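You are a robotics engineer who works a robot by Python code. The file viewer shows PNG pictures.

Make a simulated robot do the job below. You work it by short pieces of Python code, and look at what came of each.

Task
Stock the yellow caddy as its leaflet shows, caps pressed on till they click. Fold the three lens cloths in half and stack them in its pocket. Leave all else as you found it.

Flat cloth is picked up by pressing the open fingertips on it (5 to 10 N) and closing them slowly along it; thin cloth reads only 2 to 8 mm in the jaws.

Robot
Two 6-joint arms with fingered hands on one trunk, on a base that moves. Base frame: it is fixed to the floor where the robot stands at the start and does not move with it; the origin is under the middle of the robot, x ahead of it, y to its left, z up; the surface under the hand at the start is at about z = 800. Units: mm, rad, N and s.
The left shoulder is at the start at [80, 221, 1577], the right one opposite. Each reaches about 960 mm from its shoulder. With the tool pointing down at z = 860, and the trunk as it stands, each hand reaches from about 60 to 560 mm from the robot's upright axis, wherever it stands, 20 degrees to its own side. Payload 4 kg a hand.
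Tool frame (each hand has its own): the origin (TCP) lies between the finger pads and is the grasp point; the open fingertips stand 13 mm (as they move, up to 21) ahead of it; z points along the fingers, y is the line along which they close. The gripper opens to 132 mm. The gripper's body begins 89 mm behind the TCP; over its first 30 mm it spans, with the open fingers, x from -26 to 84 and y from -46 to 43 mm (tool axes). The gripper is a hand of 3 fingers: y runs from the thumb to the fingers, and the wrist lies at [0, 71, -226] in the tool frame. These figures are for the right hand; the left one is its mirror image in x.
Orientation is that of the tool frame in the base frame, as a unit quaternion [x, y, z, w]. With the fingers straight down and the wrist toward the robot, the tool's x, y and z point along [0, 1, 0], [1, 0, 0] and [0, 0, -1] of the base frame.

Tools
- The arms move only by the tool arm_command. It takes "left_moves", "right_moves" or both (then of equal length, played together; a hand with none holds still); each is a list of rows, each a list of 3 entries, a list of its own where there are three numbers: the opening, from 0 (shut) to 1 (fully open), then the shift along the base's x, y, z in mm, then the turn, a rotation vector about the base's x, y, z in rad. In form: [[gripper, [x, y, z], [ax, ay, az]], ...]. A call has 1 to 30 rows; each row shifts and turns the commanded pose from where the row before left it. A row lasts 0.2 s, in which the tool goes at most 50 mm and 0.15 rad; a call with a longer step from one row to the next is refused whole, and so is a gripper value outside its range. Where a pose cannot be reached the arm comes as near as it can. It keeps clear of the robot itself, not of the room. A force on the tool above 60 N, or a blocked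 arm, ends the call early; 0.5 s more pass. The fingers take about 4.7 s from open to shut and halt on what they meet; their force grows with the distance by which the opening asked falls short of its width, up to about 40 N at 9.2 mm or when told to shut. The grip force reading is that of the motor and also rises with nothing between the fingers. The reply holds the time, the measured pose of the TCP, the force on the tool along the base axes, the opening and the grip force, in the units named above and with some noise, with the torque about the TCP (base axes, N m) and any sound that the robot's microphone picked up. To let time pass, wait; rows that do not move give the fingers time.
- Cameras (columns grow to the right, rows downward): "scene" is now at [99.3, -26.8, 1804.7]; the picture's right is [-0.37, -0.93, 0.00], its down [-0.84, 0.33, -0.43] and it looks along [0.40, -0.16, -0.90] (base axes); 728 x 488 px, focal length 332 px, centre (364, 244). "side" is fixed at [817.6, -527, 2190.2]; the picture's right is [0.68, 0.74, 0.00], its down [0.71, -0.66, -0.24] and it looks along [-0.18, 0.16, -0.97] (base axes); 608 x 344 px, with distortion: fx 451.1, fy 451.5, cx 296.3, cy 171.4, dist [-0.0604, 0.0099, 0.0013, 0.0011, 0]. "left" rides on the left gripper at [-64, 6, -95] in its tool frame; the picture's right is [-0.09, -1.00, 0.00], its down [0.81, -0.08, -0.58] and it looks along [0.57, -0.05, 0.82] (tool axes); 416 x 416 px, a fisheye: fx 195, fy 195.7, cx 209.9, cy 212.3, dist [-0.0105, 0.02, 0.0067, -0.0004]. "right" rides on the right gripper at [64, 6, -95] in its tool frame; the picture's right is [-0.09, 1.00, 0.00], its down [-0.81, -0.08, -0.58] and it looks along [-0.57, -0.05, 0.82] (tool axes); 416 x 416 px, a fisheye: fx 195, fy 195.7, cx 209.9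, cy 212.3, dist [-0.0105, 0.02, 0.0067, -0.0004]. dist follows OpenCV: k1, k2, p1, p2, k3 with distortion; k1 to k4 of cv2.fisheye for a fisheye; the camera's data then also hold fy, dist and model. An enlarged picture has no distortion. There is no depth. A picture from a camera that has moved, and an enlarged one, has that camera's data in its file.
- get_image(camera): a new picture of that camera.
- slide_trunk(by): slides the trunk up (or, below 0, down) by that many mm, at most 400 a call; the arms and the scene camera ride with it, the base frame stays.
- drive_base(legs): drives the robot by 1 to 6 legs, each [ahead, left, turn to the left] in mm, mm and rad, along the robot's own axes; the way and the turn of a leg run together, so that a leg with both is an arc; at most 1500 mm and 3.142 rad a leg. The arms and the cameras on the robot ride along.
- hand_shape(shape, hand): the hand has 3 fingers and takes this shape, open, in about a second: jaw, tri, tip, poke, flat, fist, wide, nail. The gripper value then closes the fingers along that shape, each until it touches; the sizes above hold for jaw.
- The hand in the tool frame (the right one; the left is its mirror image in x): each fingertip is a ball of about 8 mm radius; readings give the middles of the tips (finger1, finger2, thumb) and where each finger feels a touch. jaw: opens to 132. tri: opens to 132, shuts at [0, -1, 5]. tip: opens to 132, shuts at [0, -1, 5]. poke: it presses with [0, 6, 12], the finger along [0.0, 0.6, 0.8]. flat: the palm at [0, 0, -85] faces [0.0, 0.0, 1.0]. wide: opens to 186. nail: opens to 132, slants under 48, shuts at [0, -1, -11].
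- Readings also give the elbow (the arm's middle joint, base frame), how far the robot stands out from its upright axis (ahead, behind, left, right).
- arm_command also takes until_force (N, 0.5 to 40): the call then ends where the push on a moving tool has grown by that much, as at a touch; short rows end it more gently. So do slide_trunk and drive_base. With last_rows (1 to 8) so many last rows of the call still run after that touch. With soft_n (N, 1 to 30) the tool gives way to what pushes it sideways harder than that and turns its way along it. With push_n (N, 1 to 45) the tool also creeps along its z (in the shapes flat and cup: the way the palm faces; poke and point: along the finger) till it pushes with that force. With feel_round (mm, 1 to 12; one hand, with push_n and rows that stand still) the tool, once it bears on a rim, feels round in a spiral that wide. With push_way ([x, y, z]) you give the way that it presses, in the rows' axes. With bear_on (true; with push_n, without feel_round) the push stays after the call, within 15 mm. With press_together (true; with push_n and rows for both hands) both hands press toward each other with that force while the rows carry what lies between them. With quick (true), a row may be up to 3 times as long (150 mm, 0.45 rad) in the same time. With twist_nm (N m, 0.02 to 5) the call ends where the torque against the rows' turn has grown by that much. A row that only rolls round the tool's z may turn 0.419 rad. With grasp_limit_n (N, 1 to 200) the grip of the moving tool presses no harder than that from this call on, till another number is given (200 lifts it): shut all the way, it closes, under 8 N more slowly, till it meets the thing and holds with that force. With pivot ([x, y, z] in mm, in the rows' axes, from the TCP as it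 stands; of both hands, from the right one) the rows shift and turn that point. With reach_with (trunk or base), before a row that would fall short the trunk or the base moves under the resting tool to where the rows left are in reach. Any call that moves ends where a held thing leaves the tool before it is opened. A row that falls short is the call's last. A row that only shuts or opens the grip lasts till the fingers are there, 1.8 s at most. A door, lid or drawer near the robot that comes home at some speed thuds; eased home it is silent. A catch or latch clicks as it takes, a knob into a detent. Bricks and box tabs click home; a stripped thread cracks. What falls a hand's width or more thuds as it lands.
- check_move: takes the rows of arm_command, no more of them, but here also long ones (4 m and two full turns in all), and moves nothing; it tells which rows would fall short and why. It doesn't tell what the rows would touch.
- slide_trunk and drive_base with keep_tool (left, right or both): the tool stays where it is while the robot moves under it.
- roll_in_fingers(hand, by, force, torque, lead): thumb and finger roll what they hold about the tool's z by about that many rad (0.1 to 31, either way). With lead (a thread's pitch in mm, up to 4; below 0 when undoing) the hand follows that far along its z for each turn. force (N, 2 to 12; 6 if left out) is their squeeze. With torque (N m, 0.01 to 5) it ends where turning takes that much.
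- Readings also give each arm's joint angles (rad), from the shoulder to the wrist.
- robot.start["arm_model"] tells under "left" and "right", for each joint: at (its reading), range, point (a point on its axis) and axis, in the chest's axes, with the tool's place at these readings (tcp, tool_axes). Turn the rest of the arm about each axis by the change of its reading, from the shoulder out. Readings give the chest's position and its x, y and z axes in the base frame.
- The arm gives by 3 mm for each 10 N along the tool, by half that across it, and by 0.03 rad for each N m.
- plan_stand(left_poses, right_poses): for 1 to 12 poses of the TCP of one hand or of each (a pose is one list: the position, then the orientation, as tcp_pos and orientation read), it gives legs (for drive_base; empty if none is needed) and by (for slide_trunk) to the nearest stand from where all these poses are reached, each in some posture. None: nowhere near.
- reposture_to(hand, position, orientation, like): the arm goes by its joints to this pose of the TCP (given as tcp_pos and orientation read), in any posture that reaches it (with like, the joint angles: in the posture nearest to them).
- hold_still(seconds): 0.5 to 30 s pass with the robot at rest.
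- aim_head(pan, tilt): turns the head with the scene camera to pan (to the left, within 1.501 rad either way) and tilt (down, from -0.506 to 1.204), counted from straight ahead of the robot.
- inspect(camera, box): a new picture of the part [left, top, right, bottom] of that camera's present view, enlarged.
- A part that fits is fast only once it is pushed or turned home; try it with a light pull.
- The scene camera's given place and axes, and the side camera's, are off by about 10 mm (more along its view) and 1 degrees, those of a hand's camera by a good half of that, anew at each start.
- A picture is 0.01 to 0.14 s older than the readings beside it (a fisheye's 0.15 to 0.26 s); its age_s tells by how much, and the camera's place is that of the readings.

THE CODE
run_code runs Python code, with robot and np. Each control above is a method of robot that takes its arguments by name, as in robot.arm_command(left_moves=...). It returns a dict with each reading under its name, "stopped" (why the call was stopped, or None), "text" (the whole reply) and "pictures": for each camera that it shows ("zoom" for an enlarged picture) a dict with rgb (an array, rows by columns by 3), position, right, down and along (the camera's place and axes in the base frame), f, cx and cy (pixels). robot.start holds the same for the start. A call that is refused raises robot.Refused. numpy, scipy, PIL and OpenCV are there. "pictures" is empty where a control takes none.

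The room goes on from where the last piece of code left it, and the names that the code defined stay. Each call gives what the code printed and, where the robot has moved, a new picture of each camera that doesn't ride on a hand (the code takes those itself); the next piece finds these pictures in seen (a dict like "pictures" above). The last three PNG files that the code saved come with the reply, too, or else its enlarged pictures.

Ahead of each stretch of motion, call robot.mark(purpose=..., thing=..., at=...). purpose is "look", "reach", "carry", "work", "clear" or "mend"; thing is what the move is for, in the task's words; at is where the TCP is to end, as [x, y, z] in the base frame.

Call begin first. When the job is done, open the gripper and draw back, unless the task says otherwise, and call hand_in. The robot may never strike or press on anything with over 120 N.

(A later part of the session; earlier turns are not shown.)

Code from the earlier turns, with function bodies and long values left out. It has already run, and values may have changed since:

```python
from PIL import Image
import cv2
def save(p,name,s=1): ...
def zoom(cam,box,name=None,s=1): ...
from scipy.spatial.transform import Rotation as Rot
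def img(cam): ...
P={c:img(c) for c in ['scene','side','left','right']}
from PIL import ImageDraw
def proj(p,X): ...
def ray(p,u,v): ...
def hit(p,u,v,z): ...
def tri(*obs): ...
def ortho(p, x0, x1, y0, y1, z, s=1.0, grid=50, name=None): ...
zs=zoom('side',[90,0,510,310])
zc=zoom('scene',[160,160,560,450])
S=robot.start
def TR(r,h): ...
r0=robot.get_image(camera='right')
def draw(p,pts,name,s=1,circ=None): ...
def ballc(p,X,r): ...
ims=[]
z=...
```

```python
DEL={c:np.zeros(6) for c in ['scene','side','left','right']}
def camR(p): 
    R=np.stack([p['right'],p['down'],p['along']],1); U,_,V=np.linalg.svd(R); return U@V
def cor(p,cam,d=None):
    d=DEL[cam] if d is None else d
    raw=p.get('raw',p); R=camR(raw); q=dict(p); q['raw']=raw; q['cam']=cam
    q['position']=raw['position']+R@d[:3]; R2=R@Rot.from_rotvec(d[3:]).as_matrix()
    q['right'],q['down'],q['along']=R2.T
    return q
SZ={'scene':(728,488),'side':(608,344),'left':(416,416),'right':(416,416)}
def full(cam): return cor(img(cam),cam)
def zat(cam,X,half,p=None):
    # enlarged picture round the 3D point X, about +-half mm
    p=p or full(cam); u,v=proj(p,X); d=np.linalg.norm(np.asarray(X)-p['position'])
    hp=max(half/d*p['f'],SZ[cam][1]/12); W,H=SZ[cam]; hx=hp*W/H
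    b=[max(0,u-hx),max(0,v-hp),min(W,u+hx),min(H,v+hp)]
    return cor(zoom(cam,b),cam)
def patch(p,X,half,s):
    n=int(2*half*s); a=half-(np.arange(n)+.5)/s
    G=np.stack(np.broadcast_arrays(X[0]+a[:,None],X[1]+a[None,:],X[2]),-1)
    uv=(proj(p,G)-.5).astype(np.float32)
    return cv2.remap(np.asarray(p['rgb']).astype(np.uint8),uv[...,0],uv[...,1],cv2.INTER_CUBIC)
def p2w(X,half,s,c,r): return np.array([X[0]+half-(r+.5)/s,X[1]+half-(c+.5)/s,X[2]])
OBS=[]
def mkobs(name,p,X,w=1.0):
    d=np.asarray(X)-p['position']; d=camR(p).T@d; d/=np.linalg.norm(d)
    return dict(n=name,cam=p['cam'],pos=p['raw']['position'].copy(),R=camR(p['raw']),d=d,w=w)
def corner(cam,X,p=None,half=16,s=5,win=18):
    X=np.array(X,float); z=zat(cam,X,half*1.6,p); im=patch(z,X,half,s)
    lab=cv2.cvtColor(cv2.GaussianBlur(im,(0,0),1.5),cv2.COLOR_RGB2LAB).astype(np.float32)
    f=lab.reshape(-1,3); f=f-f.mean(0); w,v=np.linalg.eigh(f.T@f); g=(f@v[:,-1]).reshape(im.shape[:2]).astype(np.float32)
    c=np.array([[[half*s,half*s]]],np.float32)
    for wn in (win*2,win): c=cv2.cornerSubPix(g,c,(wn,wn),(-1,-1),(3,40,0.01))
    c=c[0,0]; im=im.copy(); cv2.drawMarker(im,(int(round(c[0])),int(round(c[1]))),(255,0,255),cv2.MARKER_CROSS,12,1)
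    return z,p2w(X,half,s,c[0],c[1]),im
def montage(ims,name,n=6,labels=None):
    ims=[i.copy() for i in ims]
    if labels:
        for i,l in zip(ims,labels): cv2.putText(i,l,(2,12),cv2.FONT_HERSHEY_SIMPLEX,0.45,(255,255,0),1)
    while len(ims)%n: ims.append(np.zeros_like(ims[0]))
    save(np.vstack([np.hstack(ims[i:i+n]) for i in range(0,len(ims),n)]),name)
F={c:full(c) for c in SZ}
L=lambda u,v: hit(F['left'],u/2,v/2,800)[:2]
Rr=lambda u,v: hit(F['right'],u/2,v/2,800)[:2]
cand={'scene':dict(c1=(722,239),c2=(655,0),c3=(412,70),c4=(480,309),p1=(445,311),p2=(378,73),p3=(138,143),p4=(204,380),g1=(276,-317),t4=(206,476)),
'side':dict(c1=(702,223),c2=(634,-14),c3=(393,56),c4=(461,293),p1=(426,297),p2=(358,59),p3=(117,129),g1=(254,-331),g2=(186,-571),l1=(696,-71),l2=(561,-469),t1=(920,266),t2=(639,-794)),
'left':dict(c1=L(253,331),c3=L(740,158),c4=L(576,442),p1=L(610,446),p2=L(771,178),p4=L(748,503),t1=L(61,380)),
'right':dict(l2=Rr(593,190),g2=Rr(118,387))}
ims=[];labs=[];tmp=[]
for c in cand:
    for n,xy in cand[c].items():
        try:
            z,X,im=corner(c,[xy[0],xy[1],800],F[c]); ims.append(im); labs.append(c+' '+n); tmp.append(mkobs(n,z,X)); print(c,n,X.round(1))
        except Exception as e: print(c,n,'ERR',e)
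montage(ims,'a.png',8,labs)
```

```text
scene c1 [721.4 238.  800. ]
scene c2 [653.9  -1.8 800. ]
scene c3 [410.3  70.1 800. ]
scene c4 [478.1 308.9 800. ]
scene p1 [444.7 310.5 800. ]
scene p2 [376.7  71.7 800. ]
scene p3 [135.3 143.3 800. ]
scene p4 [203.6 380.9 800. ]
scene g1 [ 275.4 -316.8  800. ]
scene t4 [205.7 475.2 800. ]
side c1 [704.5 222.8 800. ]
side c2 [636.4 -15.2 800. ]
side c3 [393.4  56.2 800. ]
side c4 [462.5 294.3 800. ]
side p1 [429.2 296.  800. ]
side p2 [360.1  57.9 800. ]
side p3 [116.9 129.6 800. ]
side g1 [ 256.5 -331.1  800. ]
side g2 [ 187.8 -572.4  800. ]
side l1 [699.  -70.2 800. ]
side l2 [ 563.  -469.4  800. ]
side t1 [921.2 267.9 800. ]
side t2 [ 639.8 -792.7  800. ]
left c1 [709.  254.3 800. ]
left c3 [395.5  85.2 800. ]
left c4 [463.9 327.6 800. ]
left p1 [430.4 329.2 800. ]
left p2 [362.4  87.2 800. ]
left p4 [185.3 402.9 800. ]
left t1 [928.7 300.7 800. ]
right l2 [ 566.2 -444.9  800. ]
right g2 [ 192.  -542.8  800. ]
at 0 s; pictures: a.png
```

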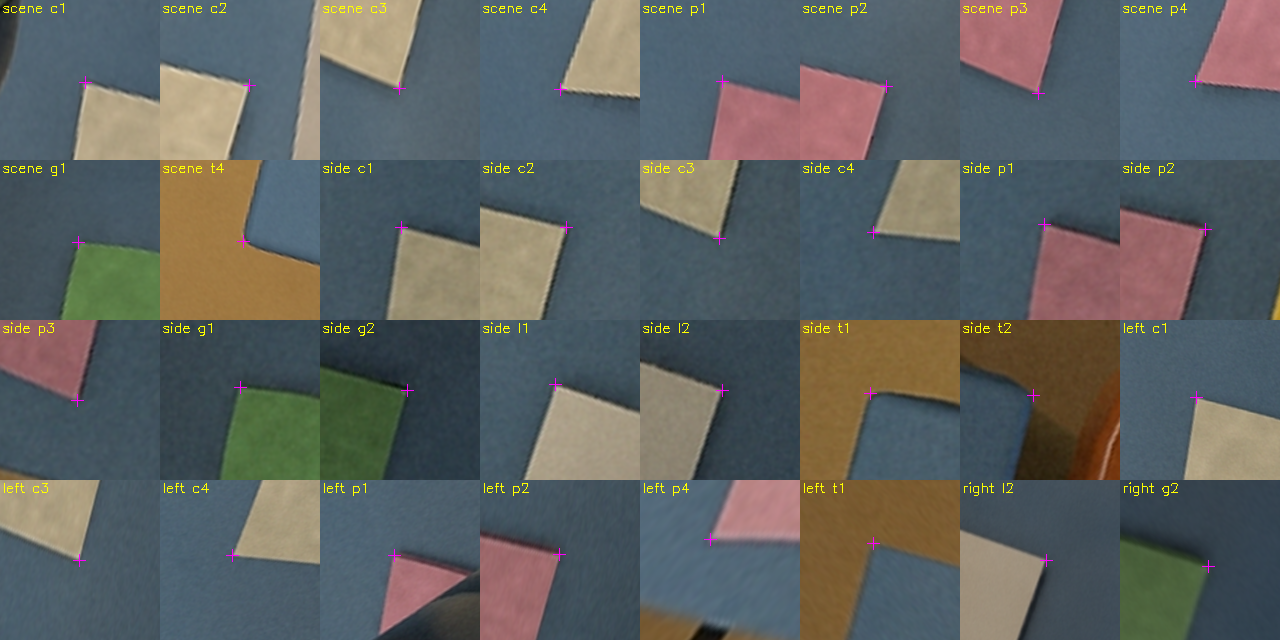

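```python
OBS=[o for o in tmp if o['n'] not in ('t2','t4','t1')]
def blob(cam,X,p=None,half=30,s=3,thr=14,z=None):
    X=np.array(X,float); z=z or zat(cam,X,half*1.4,p); im=patch(z,X,half,s)
    lab=cv2.cvtColor(cv2.GaussianBlur(im,(0,0),1.2),cv2.COLOR_RGB2LAB).astype(np.float32)
    n=im.shape[0]//2; ref=lab[n-3:n+3,n-3:n+3].reshape(-1,3).mean(0)
    m=(np.linalg.norm(lab-ref,axis=2)<thr).astype(np.uint8); m=cv2.morphologyEx(m,cv2.MORPH_OPEN,np.ones((3,3)))
    _,L_=cv2.connectedComponents(m); m=(L_==L_[n,n]).astype(np.uint8)
    cs,_=cv2.findContours(m,cv2.RETR_EXTERNAL,cv2.CHAIN_APPROX_NONE); c=max(cs,key=cv2.contourArea); M=cv2.moments(c)
    cx,cy=M['m10']/M['m00'],M['m01']/M['m00']; im=im.copy(); cv2.drawContours(im,[c],-1,(255,0,255),1)
    return z,p2w(X,half,s,cx,cy),im,2*np.sqrt(M['m00']/np.pi)/s
cand={'scene':dict(rc=(769,95),yc1=(274,-507),tg_pu=(314,15),tg_te=(295,-55),tg_gr=(276,-128),tg_bl=(265,-168),tg_pi=(254,-208),tg_or=(244,-247),vA=(355,-387)),
'side':dict(rc=(738,86),yc1=(242,-514),yc2=(328,-661),tg_pu=(274,12),tg_te=(256,-57),tg_gr=(236,-130),tg_bl=(225,-170),tg_pi=(215,-210),tg_or=(204,-248),vA=(276,-357),teal=(709,-258),rb=(654,-441),vB=(574,-739)),
'left':dict(rc=L(180,110)),
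'right':dict(yc1=(240,-488),yc2=(328,-643),pur=(499,-547))}
ims=[];labs=[];tmp2=[]
for c in cand:
    for n,xy in cand[c].items():
        try:
            z,X,im,dia=blob(c,[xy[0],xy[1],800],F[c]); ims.append(im); labs.append(c+' '+n); tmp2.append(mkobs(n,z,X)); print(c,n,X.round(1),round(dia,1))
        except Exception as e: print(c,n,'ERR',e)
montage(ims,'a.png',7,labs)
```

```text
scene rc [769.2  95.  800. ] 21.8
scene yc1 [ 272.7 -507.9  800. ] 23.4
scene tg_pu [312.9  14.2 800. ] 16.1
scene tg_te [294.4 -55.5 800. ] 15.7
scene tg_gr [ 274.6 -129.3  800. ] 15.8
scene tg_bl [ 264.  -169.2  800. ] 16.0
scene tg_pi [ 253.3 -209.   800. ] 15.9
scene tg_or [ 242.9 -248.1  800. ] 15.6
scene vA [ 353.9 -389.3  800. ] 16.0
side rc [739.9  86.1 800. ] 21.8
side yc1 [ 243.8 -514.1  800. ] 23.8
side yc2 [ 328.4 -660.9  800. ] 23.7
side tg_pu [276.8  11.5 800. ] 16.3
side tg_te [257.7 -57.4 800. ] 15.7
side tg_gr [ 237.7 -130.8  800. ] 15.9
side tg_bl [ 227.1 -170.2  800. ] 16.3
side tg_pi [ 216.2 -210.   800. ] 16.0
side tg_or [ 205.7 -248.7  800. ] 15.6
side vA [ 277.1 -358.1  800. ] 15.7
side teal [ 709.7 -258.   800. ] 37.9
side rb [ 655.8 -440.5  800. ] 14.1
side vB [ 576.2 -739.   800. ] 16.3
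left rc [755.2 103.  800. ] 23.2
right yc1 [ 240.8 -488.3  800. ] 25.2
right yc2 [ 328.6 -644.2  800. ] 25.0
right pur [ 499.3 -548.4  800. ] 46.9
at 0 s; pictures: a.png
```

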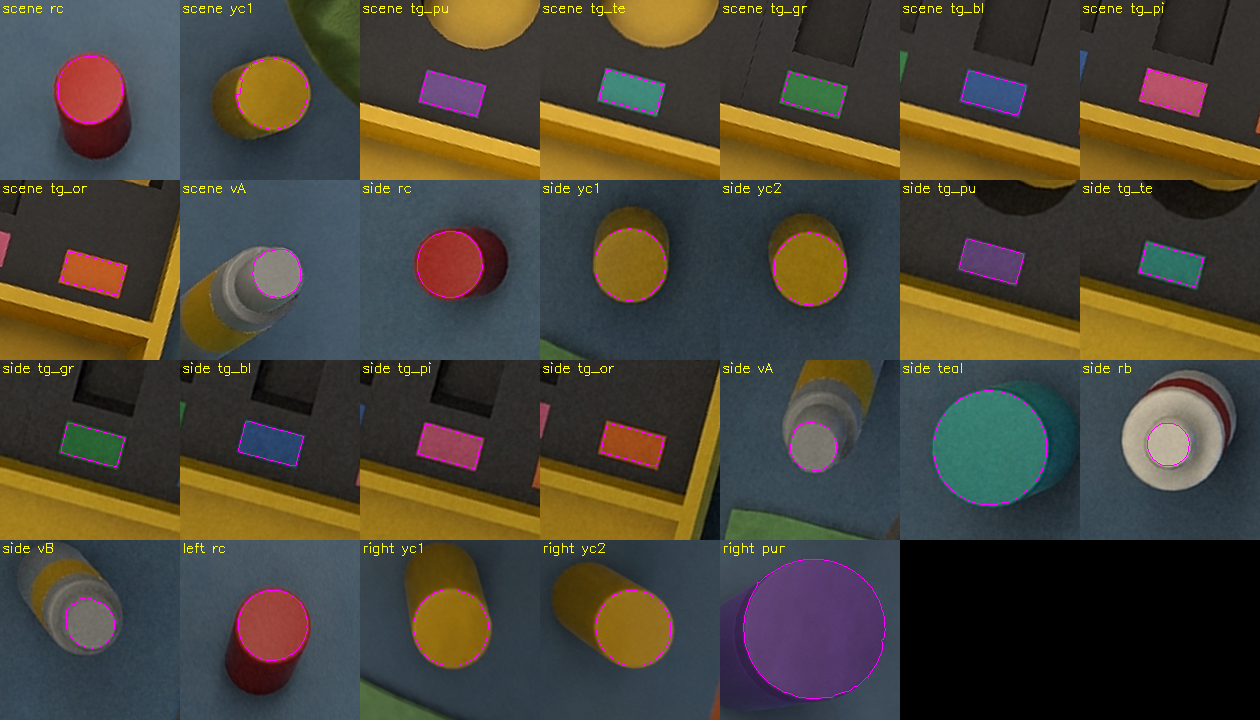

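```python
from scipy.optimize import least_squares
OBS+=tmp2
PTS={}; ZT=800.; ZT_PRIOR=(800.,4.); EXTRA=[]
def obsray(o,d):
    return o['pos']+o['R']@d[:3], o['R']@Rot.from_rotvec(d[3:]).as_matrix()@o['d']
SIG={'scene':0.7,'side':0.7,'left':0.5,'right':0.5}
def zoff(n):
    if n[0] in 'cpg' and n[1:].isdigit(): return 1.5
    if n in('l1','l2'): return 1.0
    return None
def BA(verbose=True):
    global ZT
    from collections import Counter
    cnt=Counter(o['n'] for o in OBS); names=[n for n in cnt if cnt[n]>=2]
    ob=[o for o in OBS if o['n'] in names]; cams=list(DEL)
    for n in names:
        if n not in PTS:
            o=[o for o in ob if o['n']==n][0]; c,d=obsray(o,DEL[o['cam']]); PTS[n]=c+d*(815-c[2])/d[2]
    x0=np.concatenate([DEL[c] for c in cams]+[[ZT]]+[PTS[n] for n in names])
    ci=np.array([cams.index(o['cam']) for o in ob]); ni=np.array([names.index(o['n']) for o in ob])
    OP=np.array([o['pos'] for o in ob]); OR=np.array([o['R'] for o in ob]); OD=np.array([o['d'] for o in ob]); OW=np.array([o['w']/SIG[o['cam']] for o in ob])
    def geo(x):
        D=x[:24].reshape(4,6); X=x[25:].reshape(-1,3); dR=Rot.from_rotvec(D[:,3:]).as_matrix()
        C=OP+np.einsum('nij,nj->ni',OR,D[ci,:3]); d=np.einsum('nij,njk,nk->ni',OR,dR[ci],OD)
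        return np.cross(X[ni]-C,d),D,X
    def res(x):
        e,D,X=geo(x); r=[(e*OW[:,None]).ravel()]
        for i,c in enumerate(cams):
            s=(8,8,12,.014,.014,.014) if c in('scene','side') else (3.5,3.5,5,.008,.008,.008)
            r.append(D[i]/np.array(s))
        r.append([(x[24]-ZT_PRIOR[0])/ZT_PRIOR[1]])
        r.append([(X[i,2]-x[24]-zoff(n))/0.7 for i,n in enumerate(names) if zoff(n) is not None])
        tg=[i for i,n in enumerate(names) if n[:3]=='tg_' or n[:2]=='h_']
        if tg: r.append((X[tg,2]-X[tg,2].mean())/0.2)
        for f in EXTRA: r.append(f(dict(zip(cams,D)),dict(zip(names,X)),x[24]))
        return np.concatenate(r)
    s=least_squares(res,x0,loss='soft_l1',f_scale=2,x_scale='jac'); x=s.x
    e,D,X=geo(x); cov=np.linalg.inv(s.jac.T@s.jac); sd=np.sqrt(np.diag(cov))
    for i,c in enumerate(cams):
        DEL[c]=D[i].copy()
        if verbose: print(c,D[i,:3].round(1),np.degrees(D[i,3:]).round(2),'sd',sd[6*i:6*i+3].round(1),np.degrees(sd[6*i+3:6*i+6]).round(2))
    ZT=x[24]
    if verbose: print('ZT',round(ZT,1),sd[24].round(1))
    en=np.linalg.norm(e,axis=1)
    for i,n in enumerate(names):
        PTS[n]=X[i].copy()
        if verbose: print(n,X[i].round(1),'sd',sd[25+3*i:28+3*i].round(1),' '.join(ob[k]['cam'][:2]+'%.1f'%en[k] for k in np.where(ni==i)[0]))
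BA()
F={c:full(c) for c in SZ}
print(tri((F['scene'],580/2,366/2),(F['side'],388.3,113.5)))
print(tri((F['scene'],889/2,353/2),(F['side'],243,177.5)))
```

```text
scene [-0.4  0.9 -8.2] [-0.77 -0.32  0.27] sd [4.4 4.7 5.7] [0.24 0.2  0.24]
side [-0.1 -4.8  6. ] [0.38 0.86 0.08] sd [5.6 5.1 7.6] [0.19 0.21 0.24]
left [-1.8 -0.9 -0.2] [0.32 0.04 0.07] sd [2.9 2.9 2.9] [0.2  0.24 0.23]
right [-0.7  0.6 -0.6] [ 0.06  0.34 -0.32] sd [2.8 2.9 2.8] [0.42 0.36 0.26]
ZT 799.5 2.9
c1 [709.9 251.3 801. ] sd [3.4 3.8 2.9] sc0.1 si0.3 le0.1
c2 [640.8  10.9 801. ] sd [2.9 3.  2.9] sc0.1 si0.1
c3 [397.9  83.5 801. ] sd [3.  3.1 2.9] sc0.0 si0.0 le0.0
c4 [467.2 323.9 801.1] sd [3.4 4.  2.9] sc0.0 si0.1 le0.1
p1 [433.8 325.7 801. ] sd [3.4 4.  2.9] sc0.1 si0.1 le0.1
p2 [364.6  85.4 800.9] sd [3.1 3.2 2.9] sc0.2 si0.1 le0.1
p3 [121.9 158.2 801.1] sd [3.9 3.7 2.9] sc0.2 si0.2
p4 [191.6 398.4 801. ] sd [4.2 4.6 2.9] sc0.1 le0.0
g1 [ 261.4 -304.   800.9] sd [3.3 3.1 2.9] sc0.2 si0.2
g2 [ 193.7 -544.3  801.1] sd [4.  3.9 2.9] si0.2 ri0.1
l2 [ 566.2 -443.8  800.5] sd [3.  3.2 2.9] si0.2 ri0.1
rc [745.5 105.1 817.6] sd [3.1 3.3 3.1] sc0.2 si0.1 le0.1
yc1 [ 255.4 -486.8  816. ] sd [3.6 3.6 3.1] sc0.2 si0.2 ri0.2
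tg_pu [293.7  26.  832.9] sd [3.2 3.1 2.9] sc0.1 si0.1
tg_te [275.3 -41.7 832.9] sd [3.2 3.  2.9] sc0.1 si0.1
tg_gr [ 255.8 -113.5  832.9] sd [3.2 2.9 2.9] sc0.1 si0.1
tg_bl [ 245.5 -152.1  832.9] sd [3.2 2.9 2.9] sc0.0 si0.0
tg_pi [ 235.  -190.8  832.9] sd [3.3 3.  2.9] sc0.1 si0.1
tg_or [ 224.8 -228.6  832.9] sd [3.3 3.  2.9] sc0.1 si0.1
vA [ 317.3 -344.1  892.7] sd [3.1 3.1 3.1] sc0.0 si0.0
yc2 [ 338.5 -631.7  815.9] sd [3.6 4.1 3.3] si0.2 ri0.1
(array([ 663.68451791,  -30.83226317, 1069.12846325]), [2.0110034422381937, 2.0110034422382217])
(array([ 530.30553782, -429.27021644, 1061.40250573]), [3.451241887389032, 3.4512418873890667])
at 0 s; pictures: none, as the robot has not moved
```

```python
def ortho2(p,C,ang,a0,a1,b0,b1,z,s,grid=10,name=None,lab=2):
    # frame at C turned by ang: a = ahead (up), b = left
    ea=np.array([np.cos(ang),np.sin(ang),0]); eb=np.array([-np.sin(ang),np.cos(ang),0])
    H=int((a1-a0)*s); W=int((b1-b0)*s); A=a1-(np.arange(H)+.5)/s; B=b1-(np.arange(W)+.5)/s
    X=np.array([C[0],C[1],z])+A[:,None,None]*ea+B[None,:,None]*eb
    uv=(proj(p,X)-.5).astype(np.float32); im=cv2.remap(np.asarray(p['rgb']).astype(np.uint8),uv[...,0],uv[...,1],cv2.INTER_CUBIC)
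    if grid:
        I=Image.fromarray(im); D=ImageDraw.Draw(I,'RGBA')
        for x in range(int(np.ceil(a0/grid))*grid,int(a1)+1,grid):
            r=(a1-x)*s; D.line([(0,r),(W,r)],fill=(255,255,255,110 if x==0 else 45))
            if x%(grid*lab)==0: D.text((2,r-11),str(x),fill=(255,255,0,255))
        for y in range(int(np.ceil(b0/grid))*grid,int(b1)+1,grid):
            c=(b1-y)*s; D.line([(c,0),(c,H)],fill=(255,255,255,110 if y==0 else 45))
            if y%(grid*lab)==0: D.text((c+2,2),str(y),fill=(0,255,255,255))
        im=np.asarray(I)
    if name: save(im,name)
    return im
d=PTS['tg_pu']-PTS['tg_or']; CANG=np.arctan2(d[1],d[0])-np.pi/2; print(CANG,np.degrees(CANG)); C0=PTS['tg_pu'].copy()
def cw(a,b,z): return np.array([C0[0]+a*np.cos(CANG)-b*np.sin(CANG),C0[1]+a*np.sin(CANG)+b*np.cos(CANG),z])
def wc(X): d=np.asarray(X)[:2]-C0[:2]; return np.array([d[0]*np.cos(CANG)+d[1]*np.sin(CANG),-d[0]*np.sin(CANG)+d[1]*np.cos(CANG),X[2]])
z=zat('scene',cw(60,-125,833),125); ortho2(z,C0,CANG,-30,160,-305,55,832.9,4,name='a.png')
z=zat('side',cw(60,-125,833),175); ortho2(z,C0,CANG,-30,160,-305,55,832.9,4,name='b.png')
z=zat('scene',cw(-20,-125,833),200); ortho2(z,C0,CANG,-210,160,-320,70,835,3,name='c.png');
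```

```text
-0.264188475501415 -15.136884642226425
at 0 s; pictures: a.png, b.png, c.png
```

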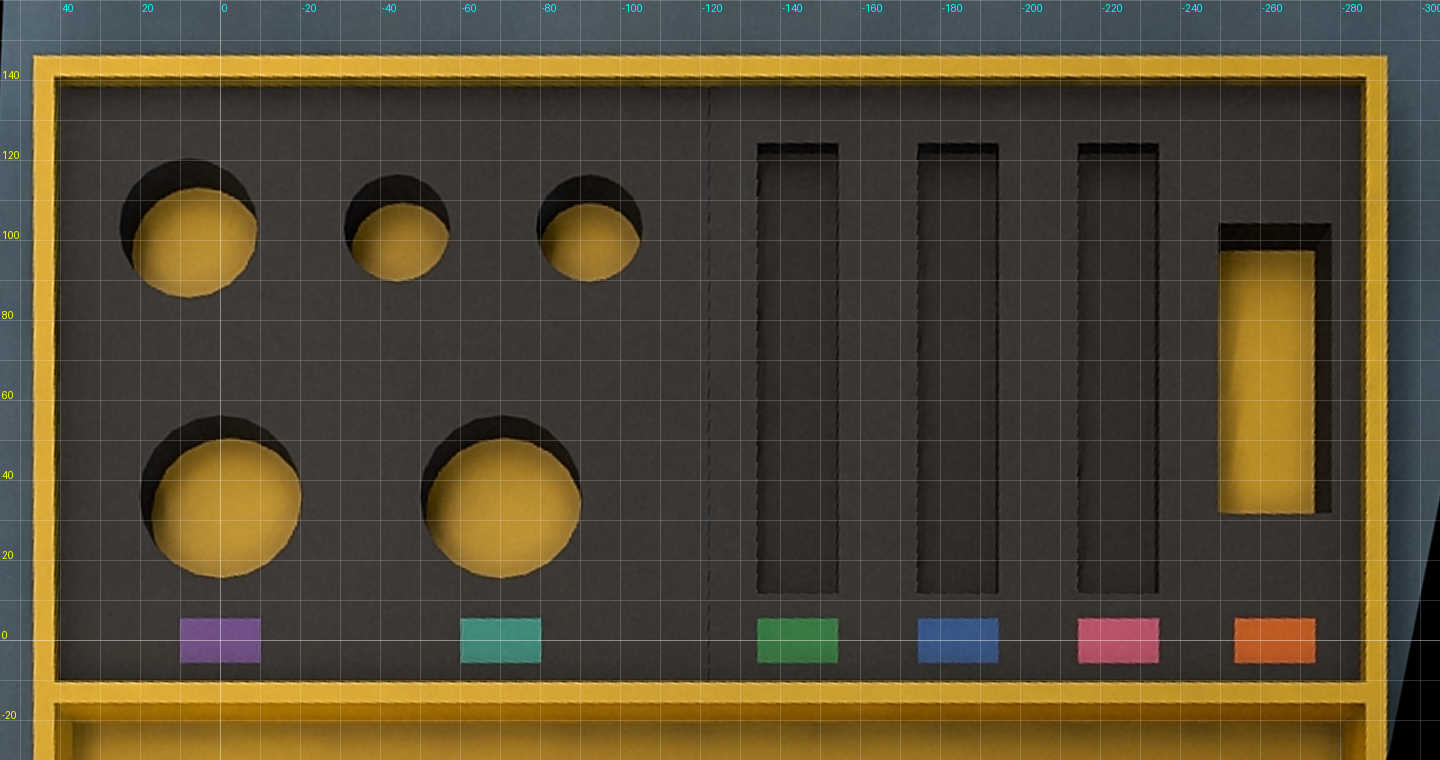

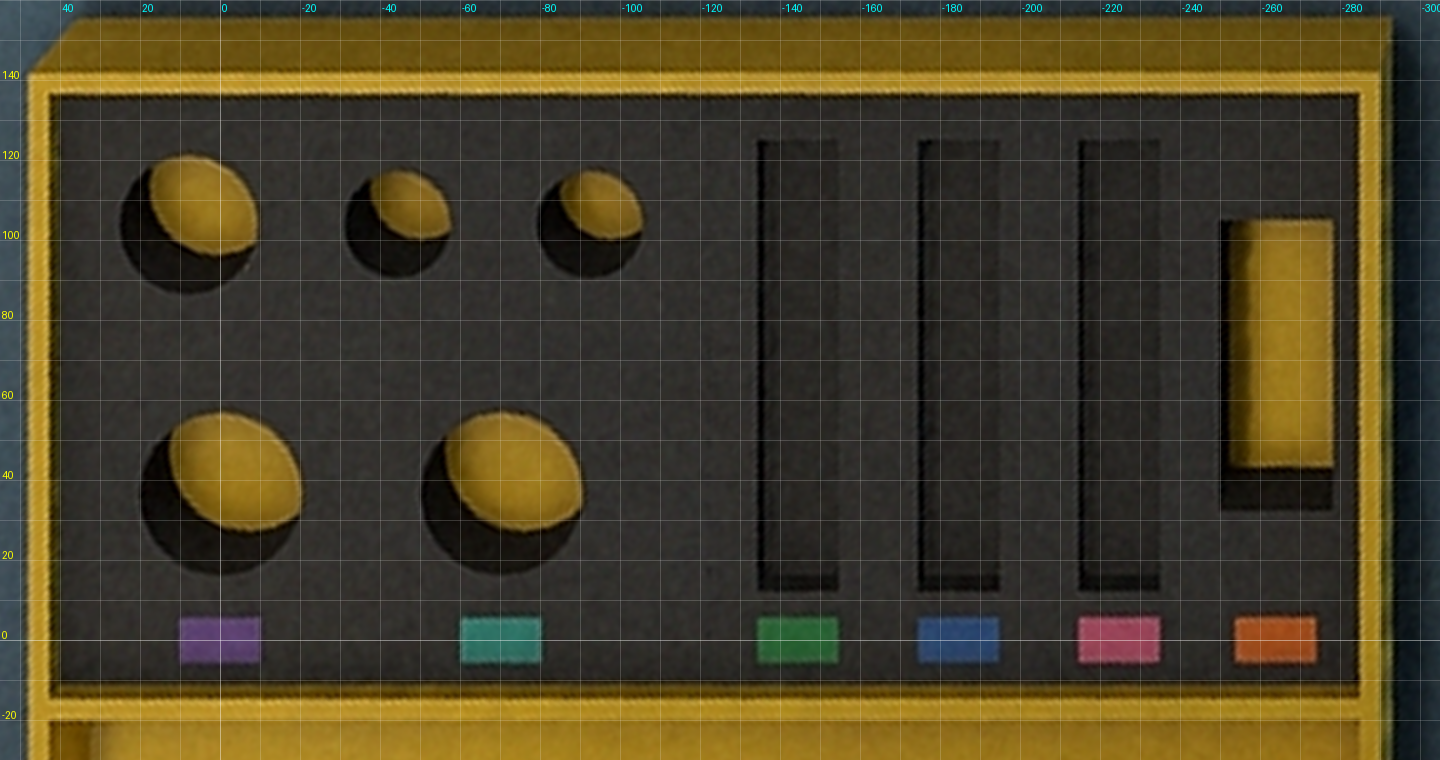

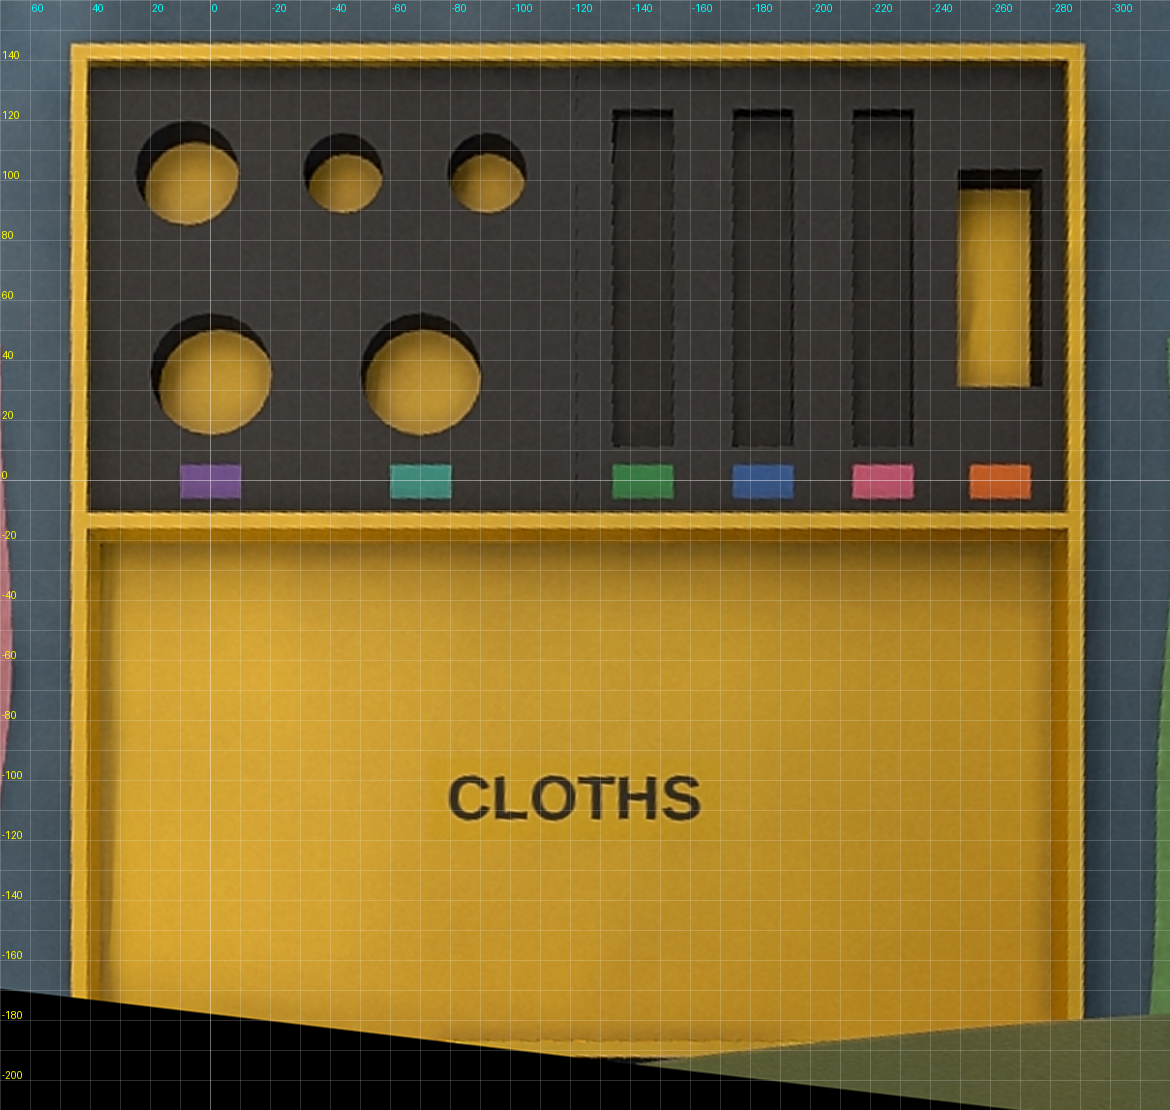

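```python
F={c:full(c) for c in SZ}
ims=[]
for cam,X,h in [('right',[664,-420,845],60),('right',[590,-690,845],60),('right',[490,-525,825],45),('right',[585,-550,825],55),('right',[350,-545,808],70),('right',[440,-660,808],70)]:
    z=zat(cam,X,h,F[cam]); ims.append(np.asarray(z['rgb']).astype(np.uint8)); print(z['f'],z['cx'],z['cy'],z['rgb'].shape)
montage(ims,'a.png',3)
zv=zat('scene',[317,-344,845],45); save(zv,'b.png',1.5)
zs=zat('side',[700,-330,820],170); ortho2(zs,[700,-330],0,-110,110,-300,300,815,2.4,name='c.png');
```

```text
257.4 -136.1 551.8 (416, 416, 3)
809.5 -231.5 -50.5 (416, 416, 3)
933.0 48.3 455.5 (416, 416, 3)
688.6 -219.9 350.3 (416, 416, 3)
629.3 500.2 321.4 (416, 416, 3)
881.3 222.2 58.0 (416, 416, 3)
at 0 s; pictures: a.png, b.png, c.png
```

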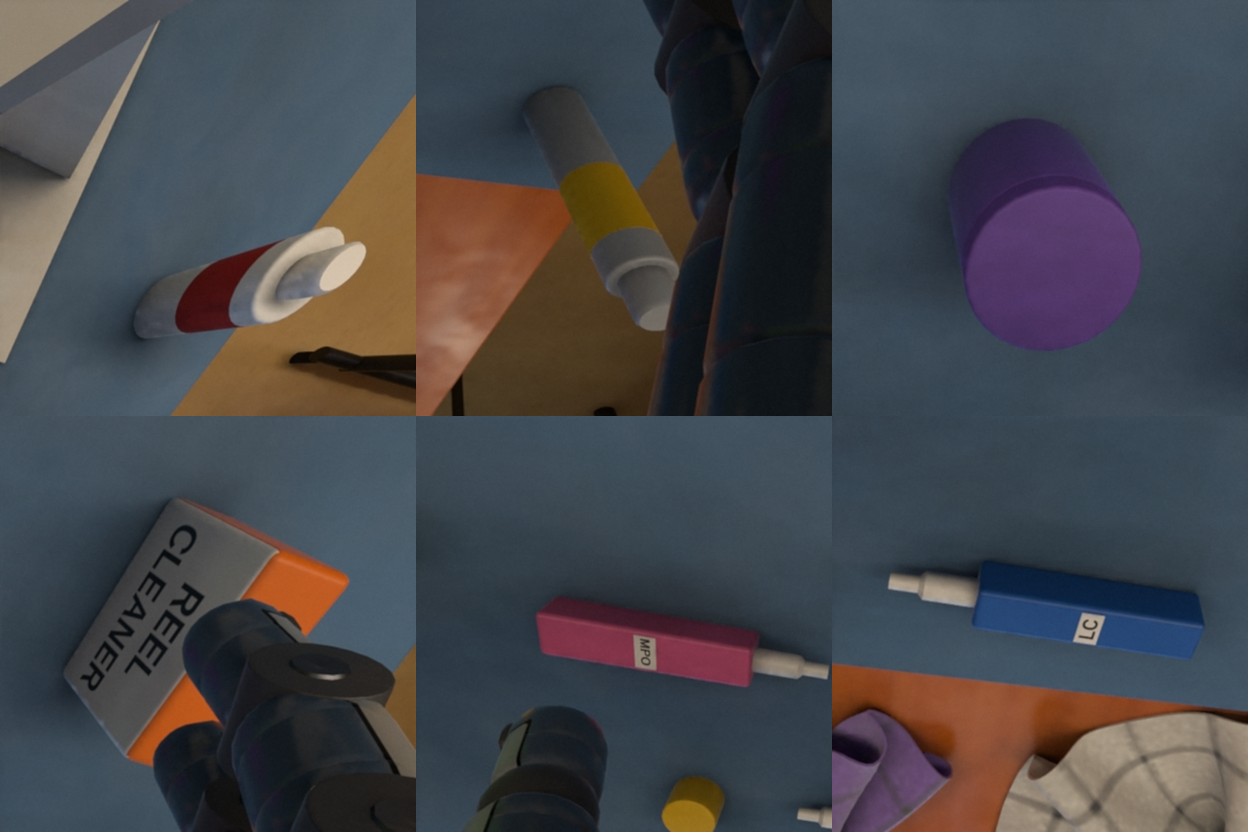

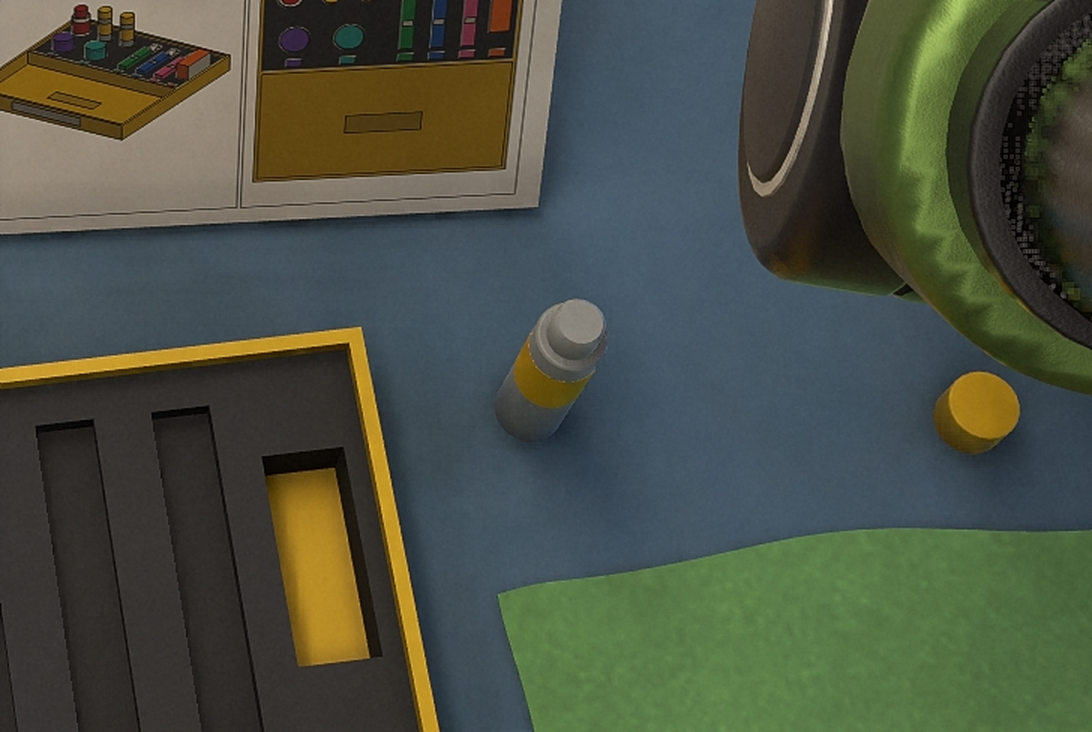

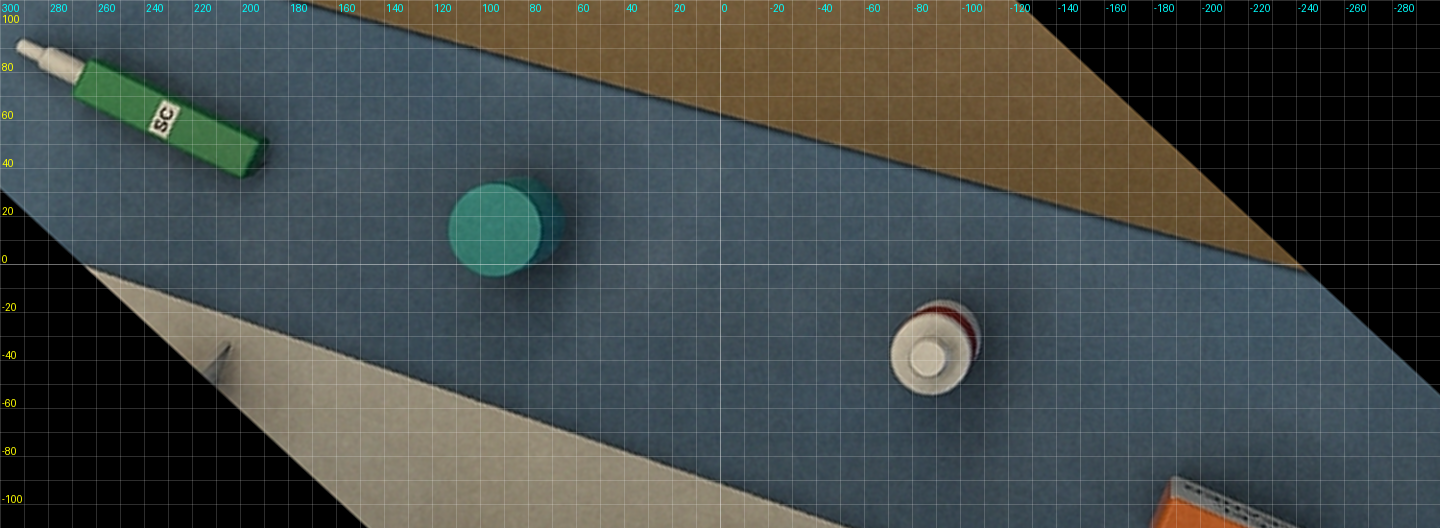

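```python
def sidept(n): return [o for o in OBS if o['n']==n and o['cam']=='side'][0]
def trio(obs):
    A=np.zeros((3,3)); b=np.zeros(3); rs=[obsray(o,DEL[o['cam']]) for o in obs]
    for c,d in rs: M=np.eye(3)-np.outer(d,d); A+=M; b+=M@c
    X=np.linalg.solve(A,b); return X,[round(float(np.linalg.norm(np.cross(X-c,d))),2) for c,d in rs]
def pobs(n,p,u,v,w=1): return mkobs(n,p,p['position']+100*ray(p,u,v),w)
zr=zat('right',[664,-420,845],60,F['right']); o=pobs('rb',zr,343.5,267.5); print('rb',trio([o,sidept('rb')])); OBS.append(o)
zr=zat('right',[590,-690,845],60,F['right']); o=pobs('vB',zr,655-416,316,0.5); print('vB',trio([o,sidept('vB')]))
zr=zat('right',[490,-525,825],45,F['right']); 
for zz in (845,848,850,852): print(zz,hit(zr,1053-832,269,zz), np.linalg.norm(hit(zr,965-832,269,zz)-hit(zr,1141-832,269,zz)))
c,d=obsray(sidept('teal'),DEL['side']); print('teal',c+d*(850-c[2])/d[2])
zs=zat('side',[470,-610,820],150); ortho2(zs,[470,-610],0,-170,170,-130,130,815,3,name='a.png')
ortho2(F['right'],[470,-610],0,-170,170,-130,130,815,3,name='b.png')
z1=zat('scene',[664,-31,1069],30); z2=zat('side',[664,-31,1069],40); z3=zat('scene',[530,-429,1065],30); z4=zat('side',[530,-429,1065],40)
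montage([cv2.resize(draw(z,[[664,-31,1069],[530,-429,1065]],None),(600,380)) for z in (z1,z2,z3,z4)],'c.png',2)
```

```text
rb (array([ 667.43162889, -421.35259948,  878.00888282]), [0.17, 0.17])
vB (array([ 593.28203705, -699.90569828,  889.11107891]), [0.63, 0.63])
845 [ 492.55678085 -526.89083502  845.        ] 38.59686830669071
848 [ 492.07029101 -525.5292317   848.        ] 37.99049296737876
850 [ 491.74596445 -524.62149615  850.        ] 37.58624274117077
852 [ 491.4216379 -523.7137606  852.       ] 37.18199251496278
teal [ 716.75349211 -243.32776918  850.        ]
at 0 s; pictures: a.png, b.png, c.png
```

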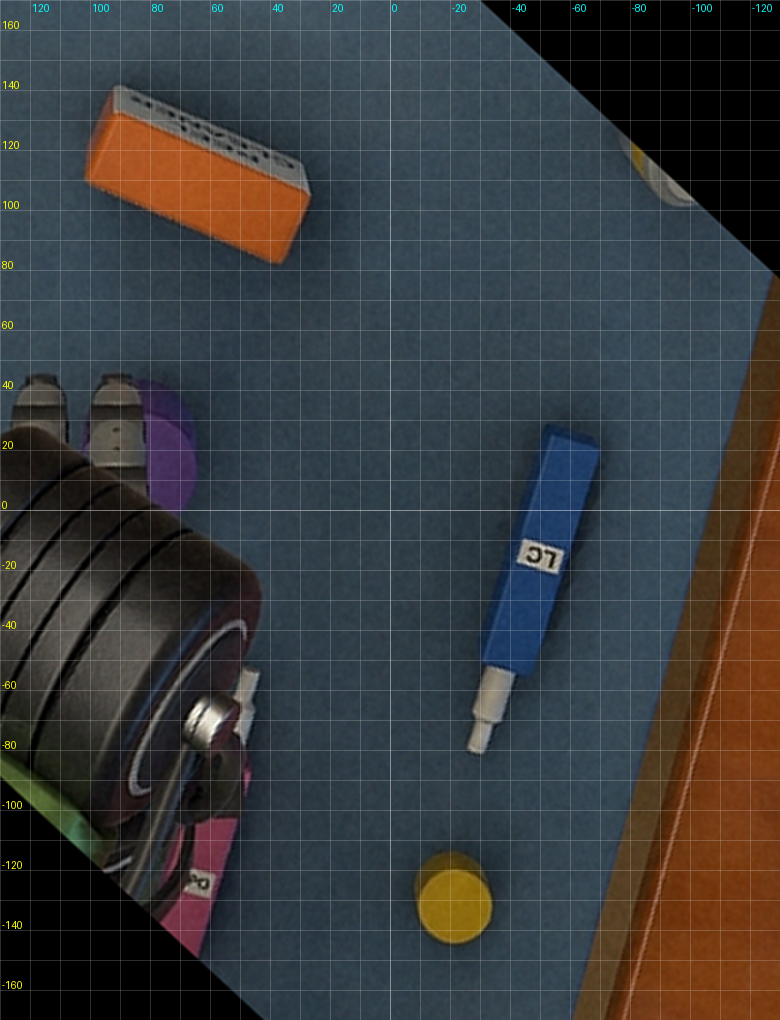

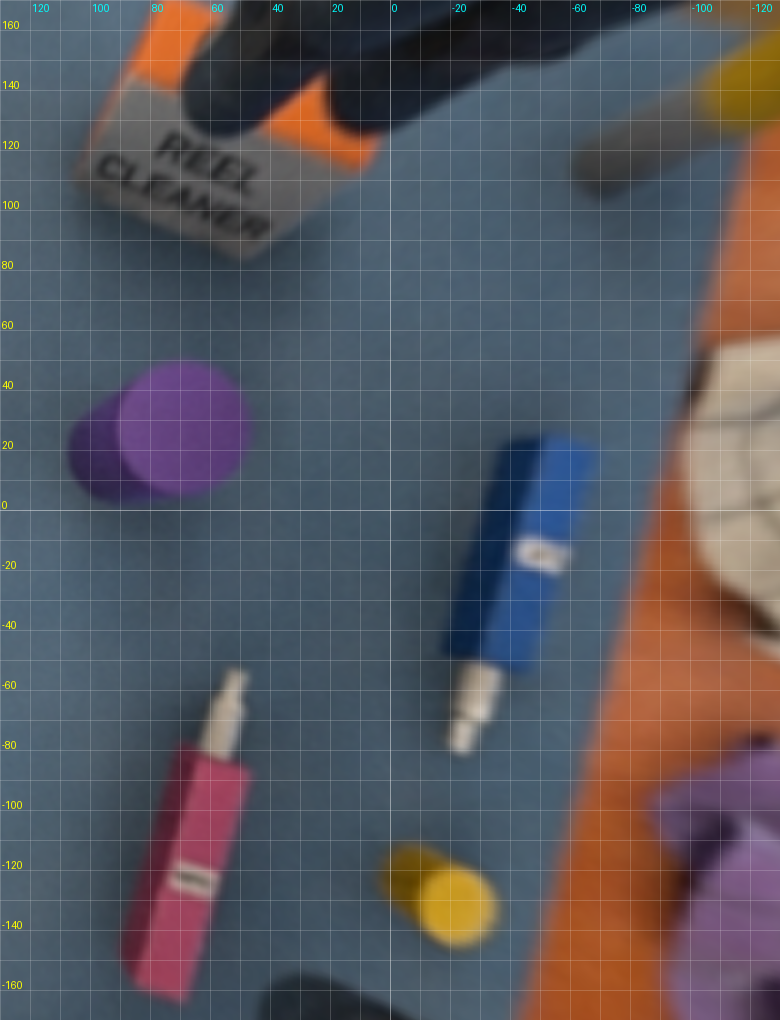

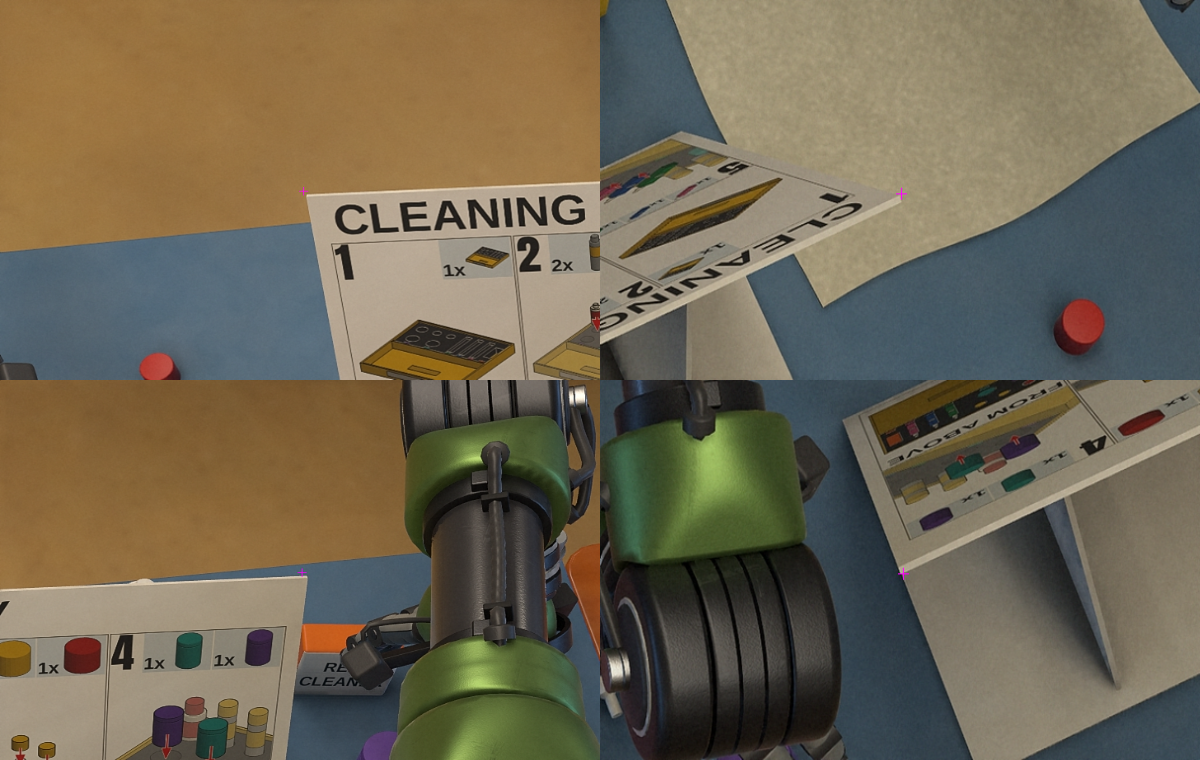

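```python
AM=S['arm_model']
def fk(h,q,chest,CR):
    m=AM[h]; R=np.eye(3); t=np.zeros(3); pts=[]; axs=[]
    for i in range(7):
        p=np.array(m['point'][i]); a=np.array(m['axis'][i]); pts.append(R@p+t); axs.append(R@a)
        if i==2: continue
        Ri=Rot.from_rotvec(a/np.linalg.norm(a)*(q[i]-m['at'][i])).as_matrix()
        t=t+R@(p-Ri@p); R=R@Ri
    tcp=R@np.array(m['tcp'])+t; TA=R@np.array(m['tool_axes']).T
    return chest+CR@tcp, CR@TA, chest+np.array(pts)@CR.T, np.array(axs)@CR.T
def chest(r): return np.array(r['chest position'],float), np.array(r['chest axes'],float).T
ch,CR=chest(S)
for h in('left','right'):
    t,R,pts,ax=fk(h,S[h+'_joint angles'],ch,CR); print(t.round(1),S[h+'_tcp_pos'],pts.round(0).tolist())
z=zoom('side',[150,0,330,100],'a.png',1.6)
z=zoom('side',[390,0,530,100],'b.png',1.6)
print(robot.plan_stand(right_poses=[[717,-243,838,0.707,0.707,0,0]]))
print(robot.plan_stand(left_poses=[[760,-98,812]+list((Rot.from_rotvec([0,0,-0.45])*Rot.from_quat([0.707,0.707,0,0])).as_quat())]))
```

```text
[597.7 220.5 941.1] [600.5, 220.0, 939.3] [[80.0, 221.0, 1680.0], [80.0, 221.0, 1577.0], [158.0, 221.0, 1495.0], [366.0, 221.0, 1331.0], [453.0, 221.0, 1255.0], [668.0, 221.0, 1167.0], [623.0, 221.0, 1113.0]]
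[ 453.8 -503.5  942.5] [456.7, -504.2, 940.3] [[80.0, -221.0, 1680.0], [80.0, -221.0, 1577.0], [120.0, -246.0, 1475.0], [243.0, -324.0, 1253.0], [330.0, -380.0, 1200.0], [524.0, -504.0, 1168.0], [479.0, -504.0, 1115.0]]
{'stopped': None, 'text': 'legs: None\nby: None', 'legs': None, 'by': None, 'pictures': {}}
{'stopped': None, 'text': 'legs: [[975.0, -450.0, 0.0], [0.0, 0.0, 0.262]]\nby: 0.0', 'legs': [[975.0, -450.0, 0.0], [0.0, 0.0, 0.262]], 'by': 0.0, 'pictures': {}}
at 0 s; pictures: scene, side, a.png, b.png
```

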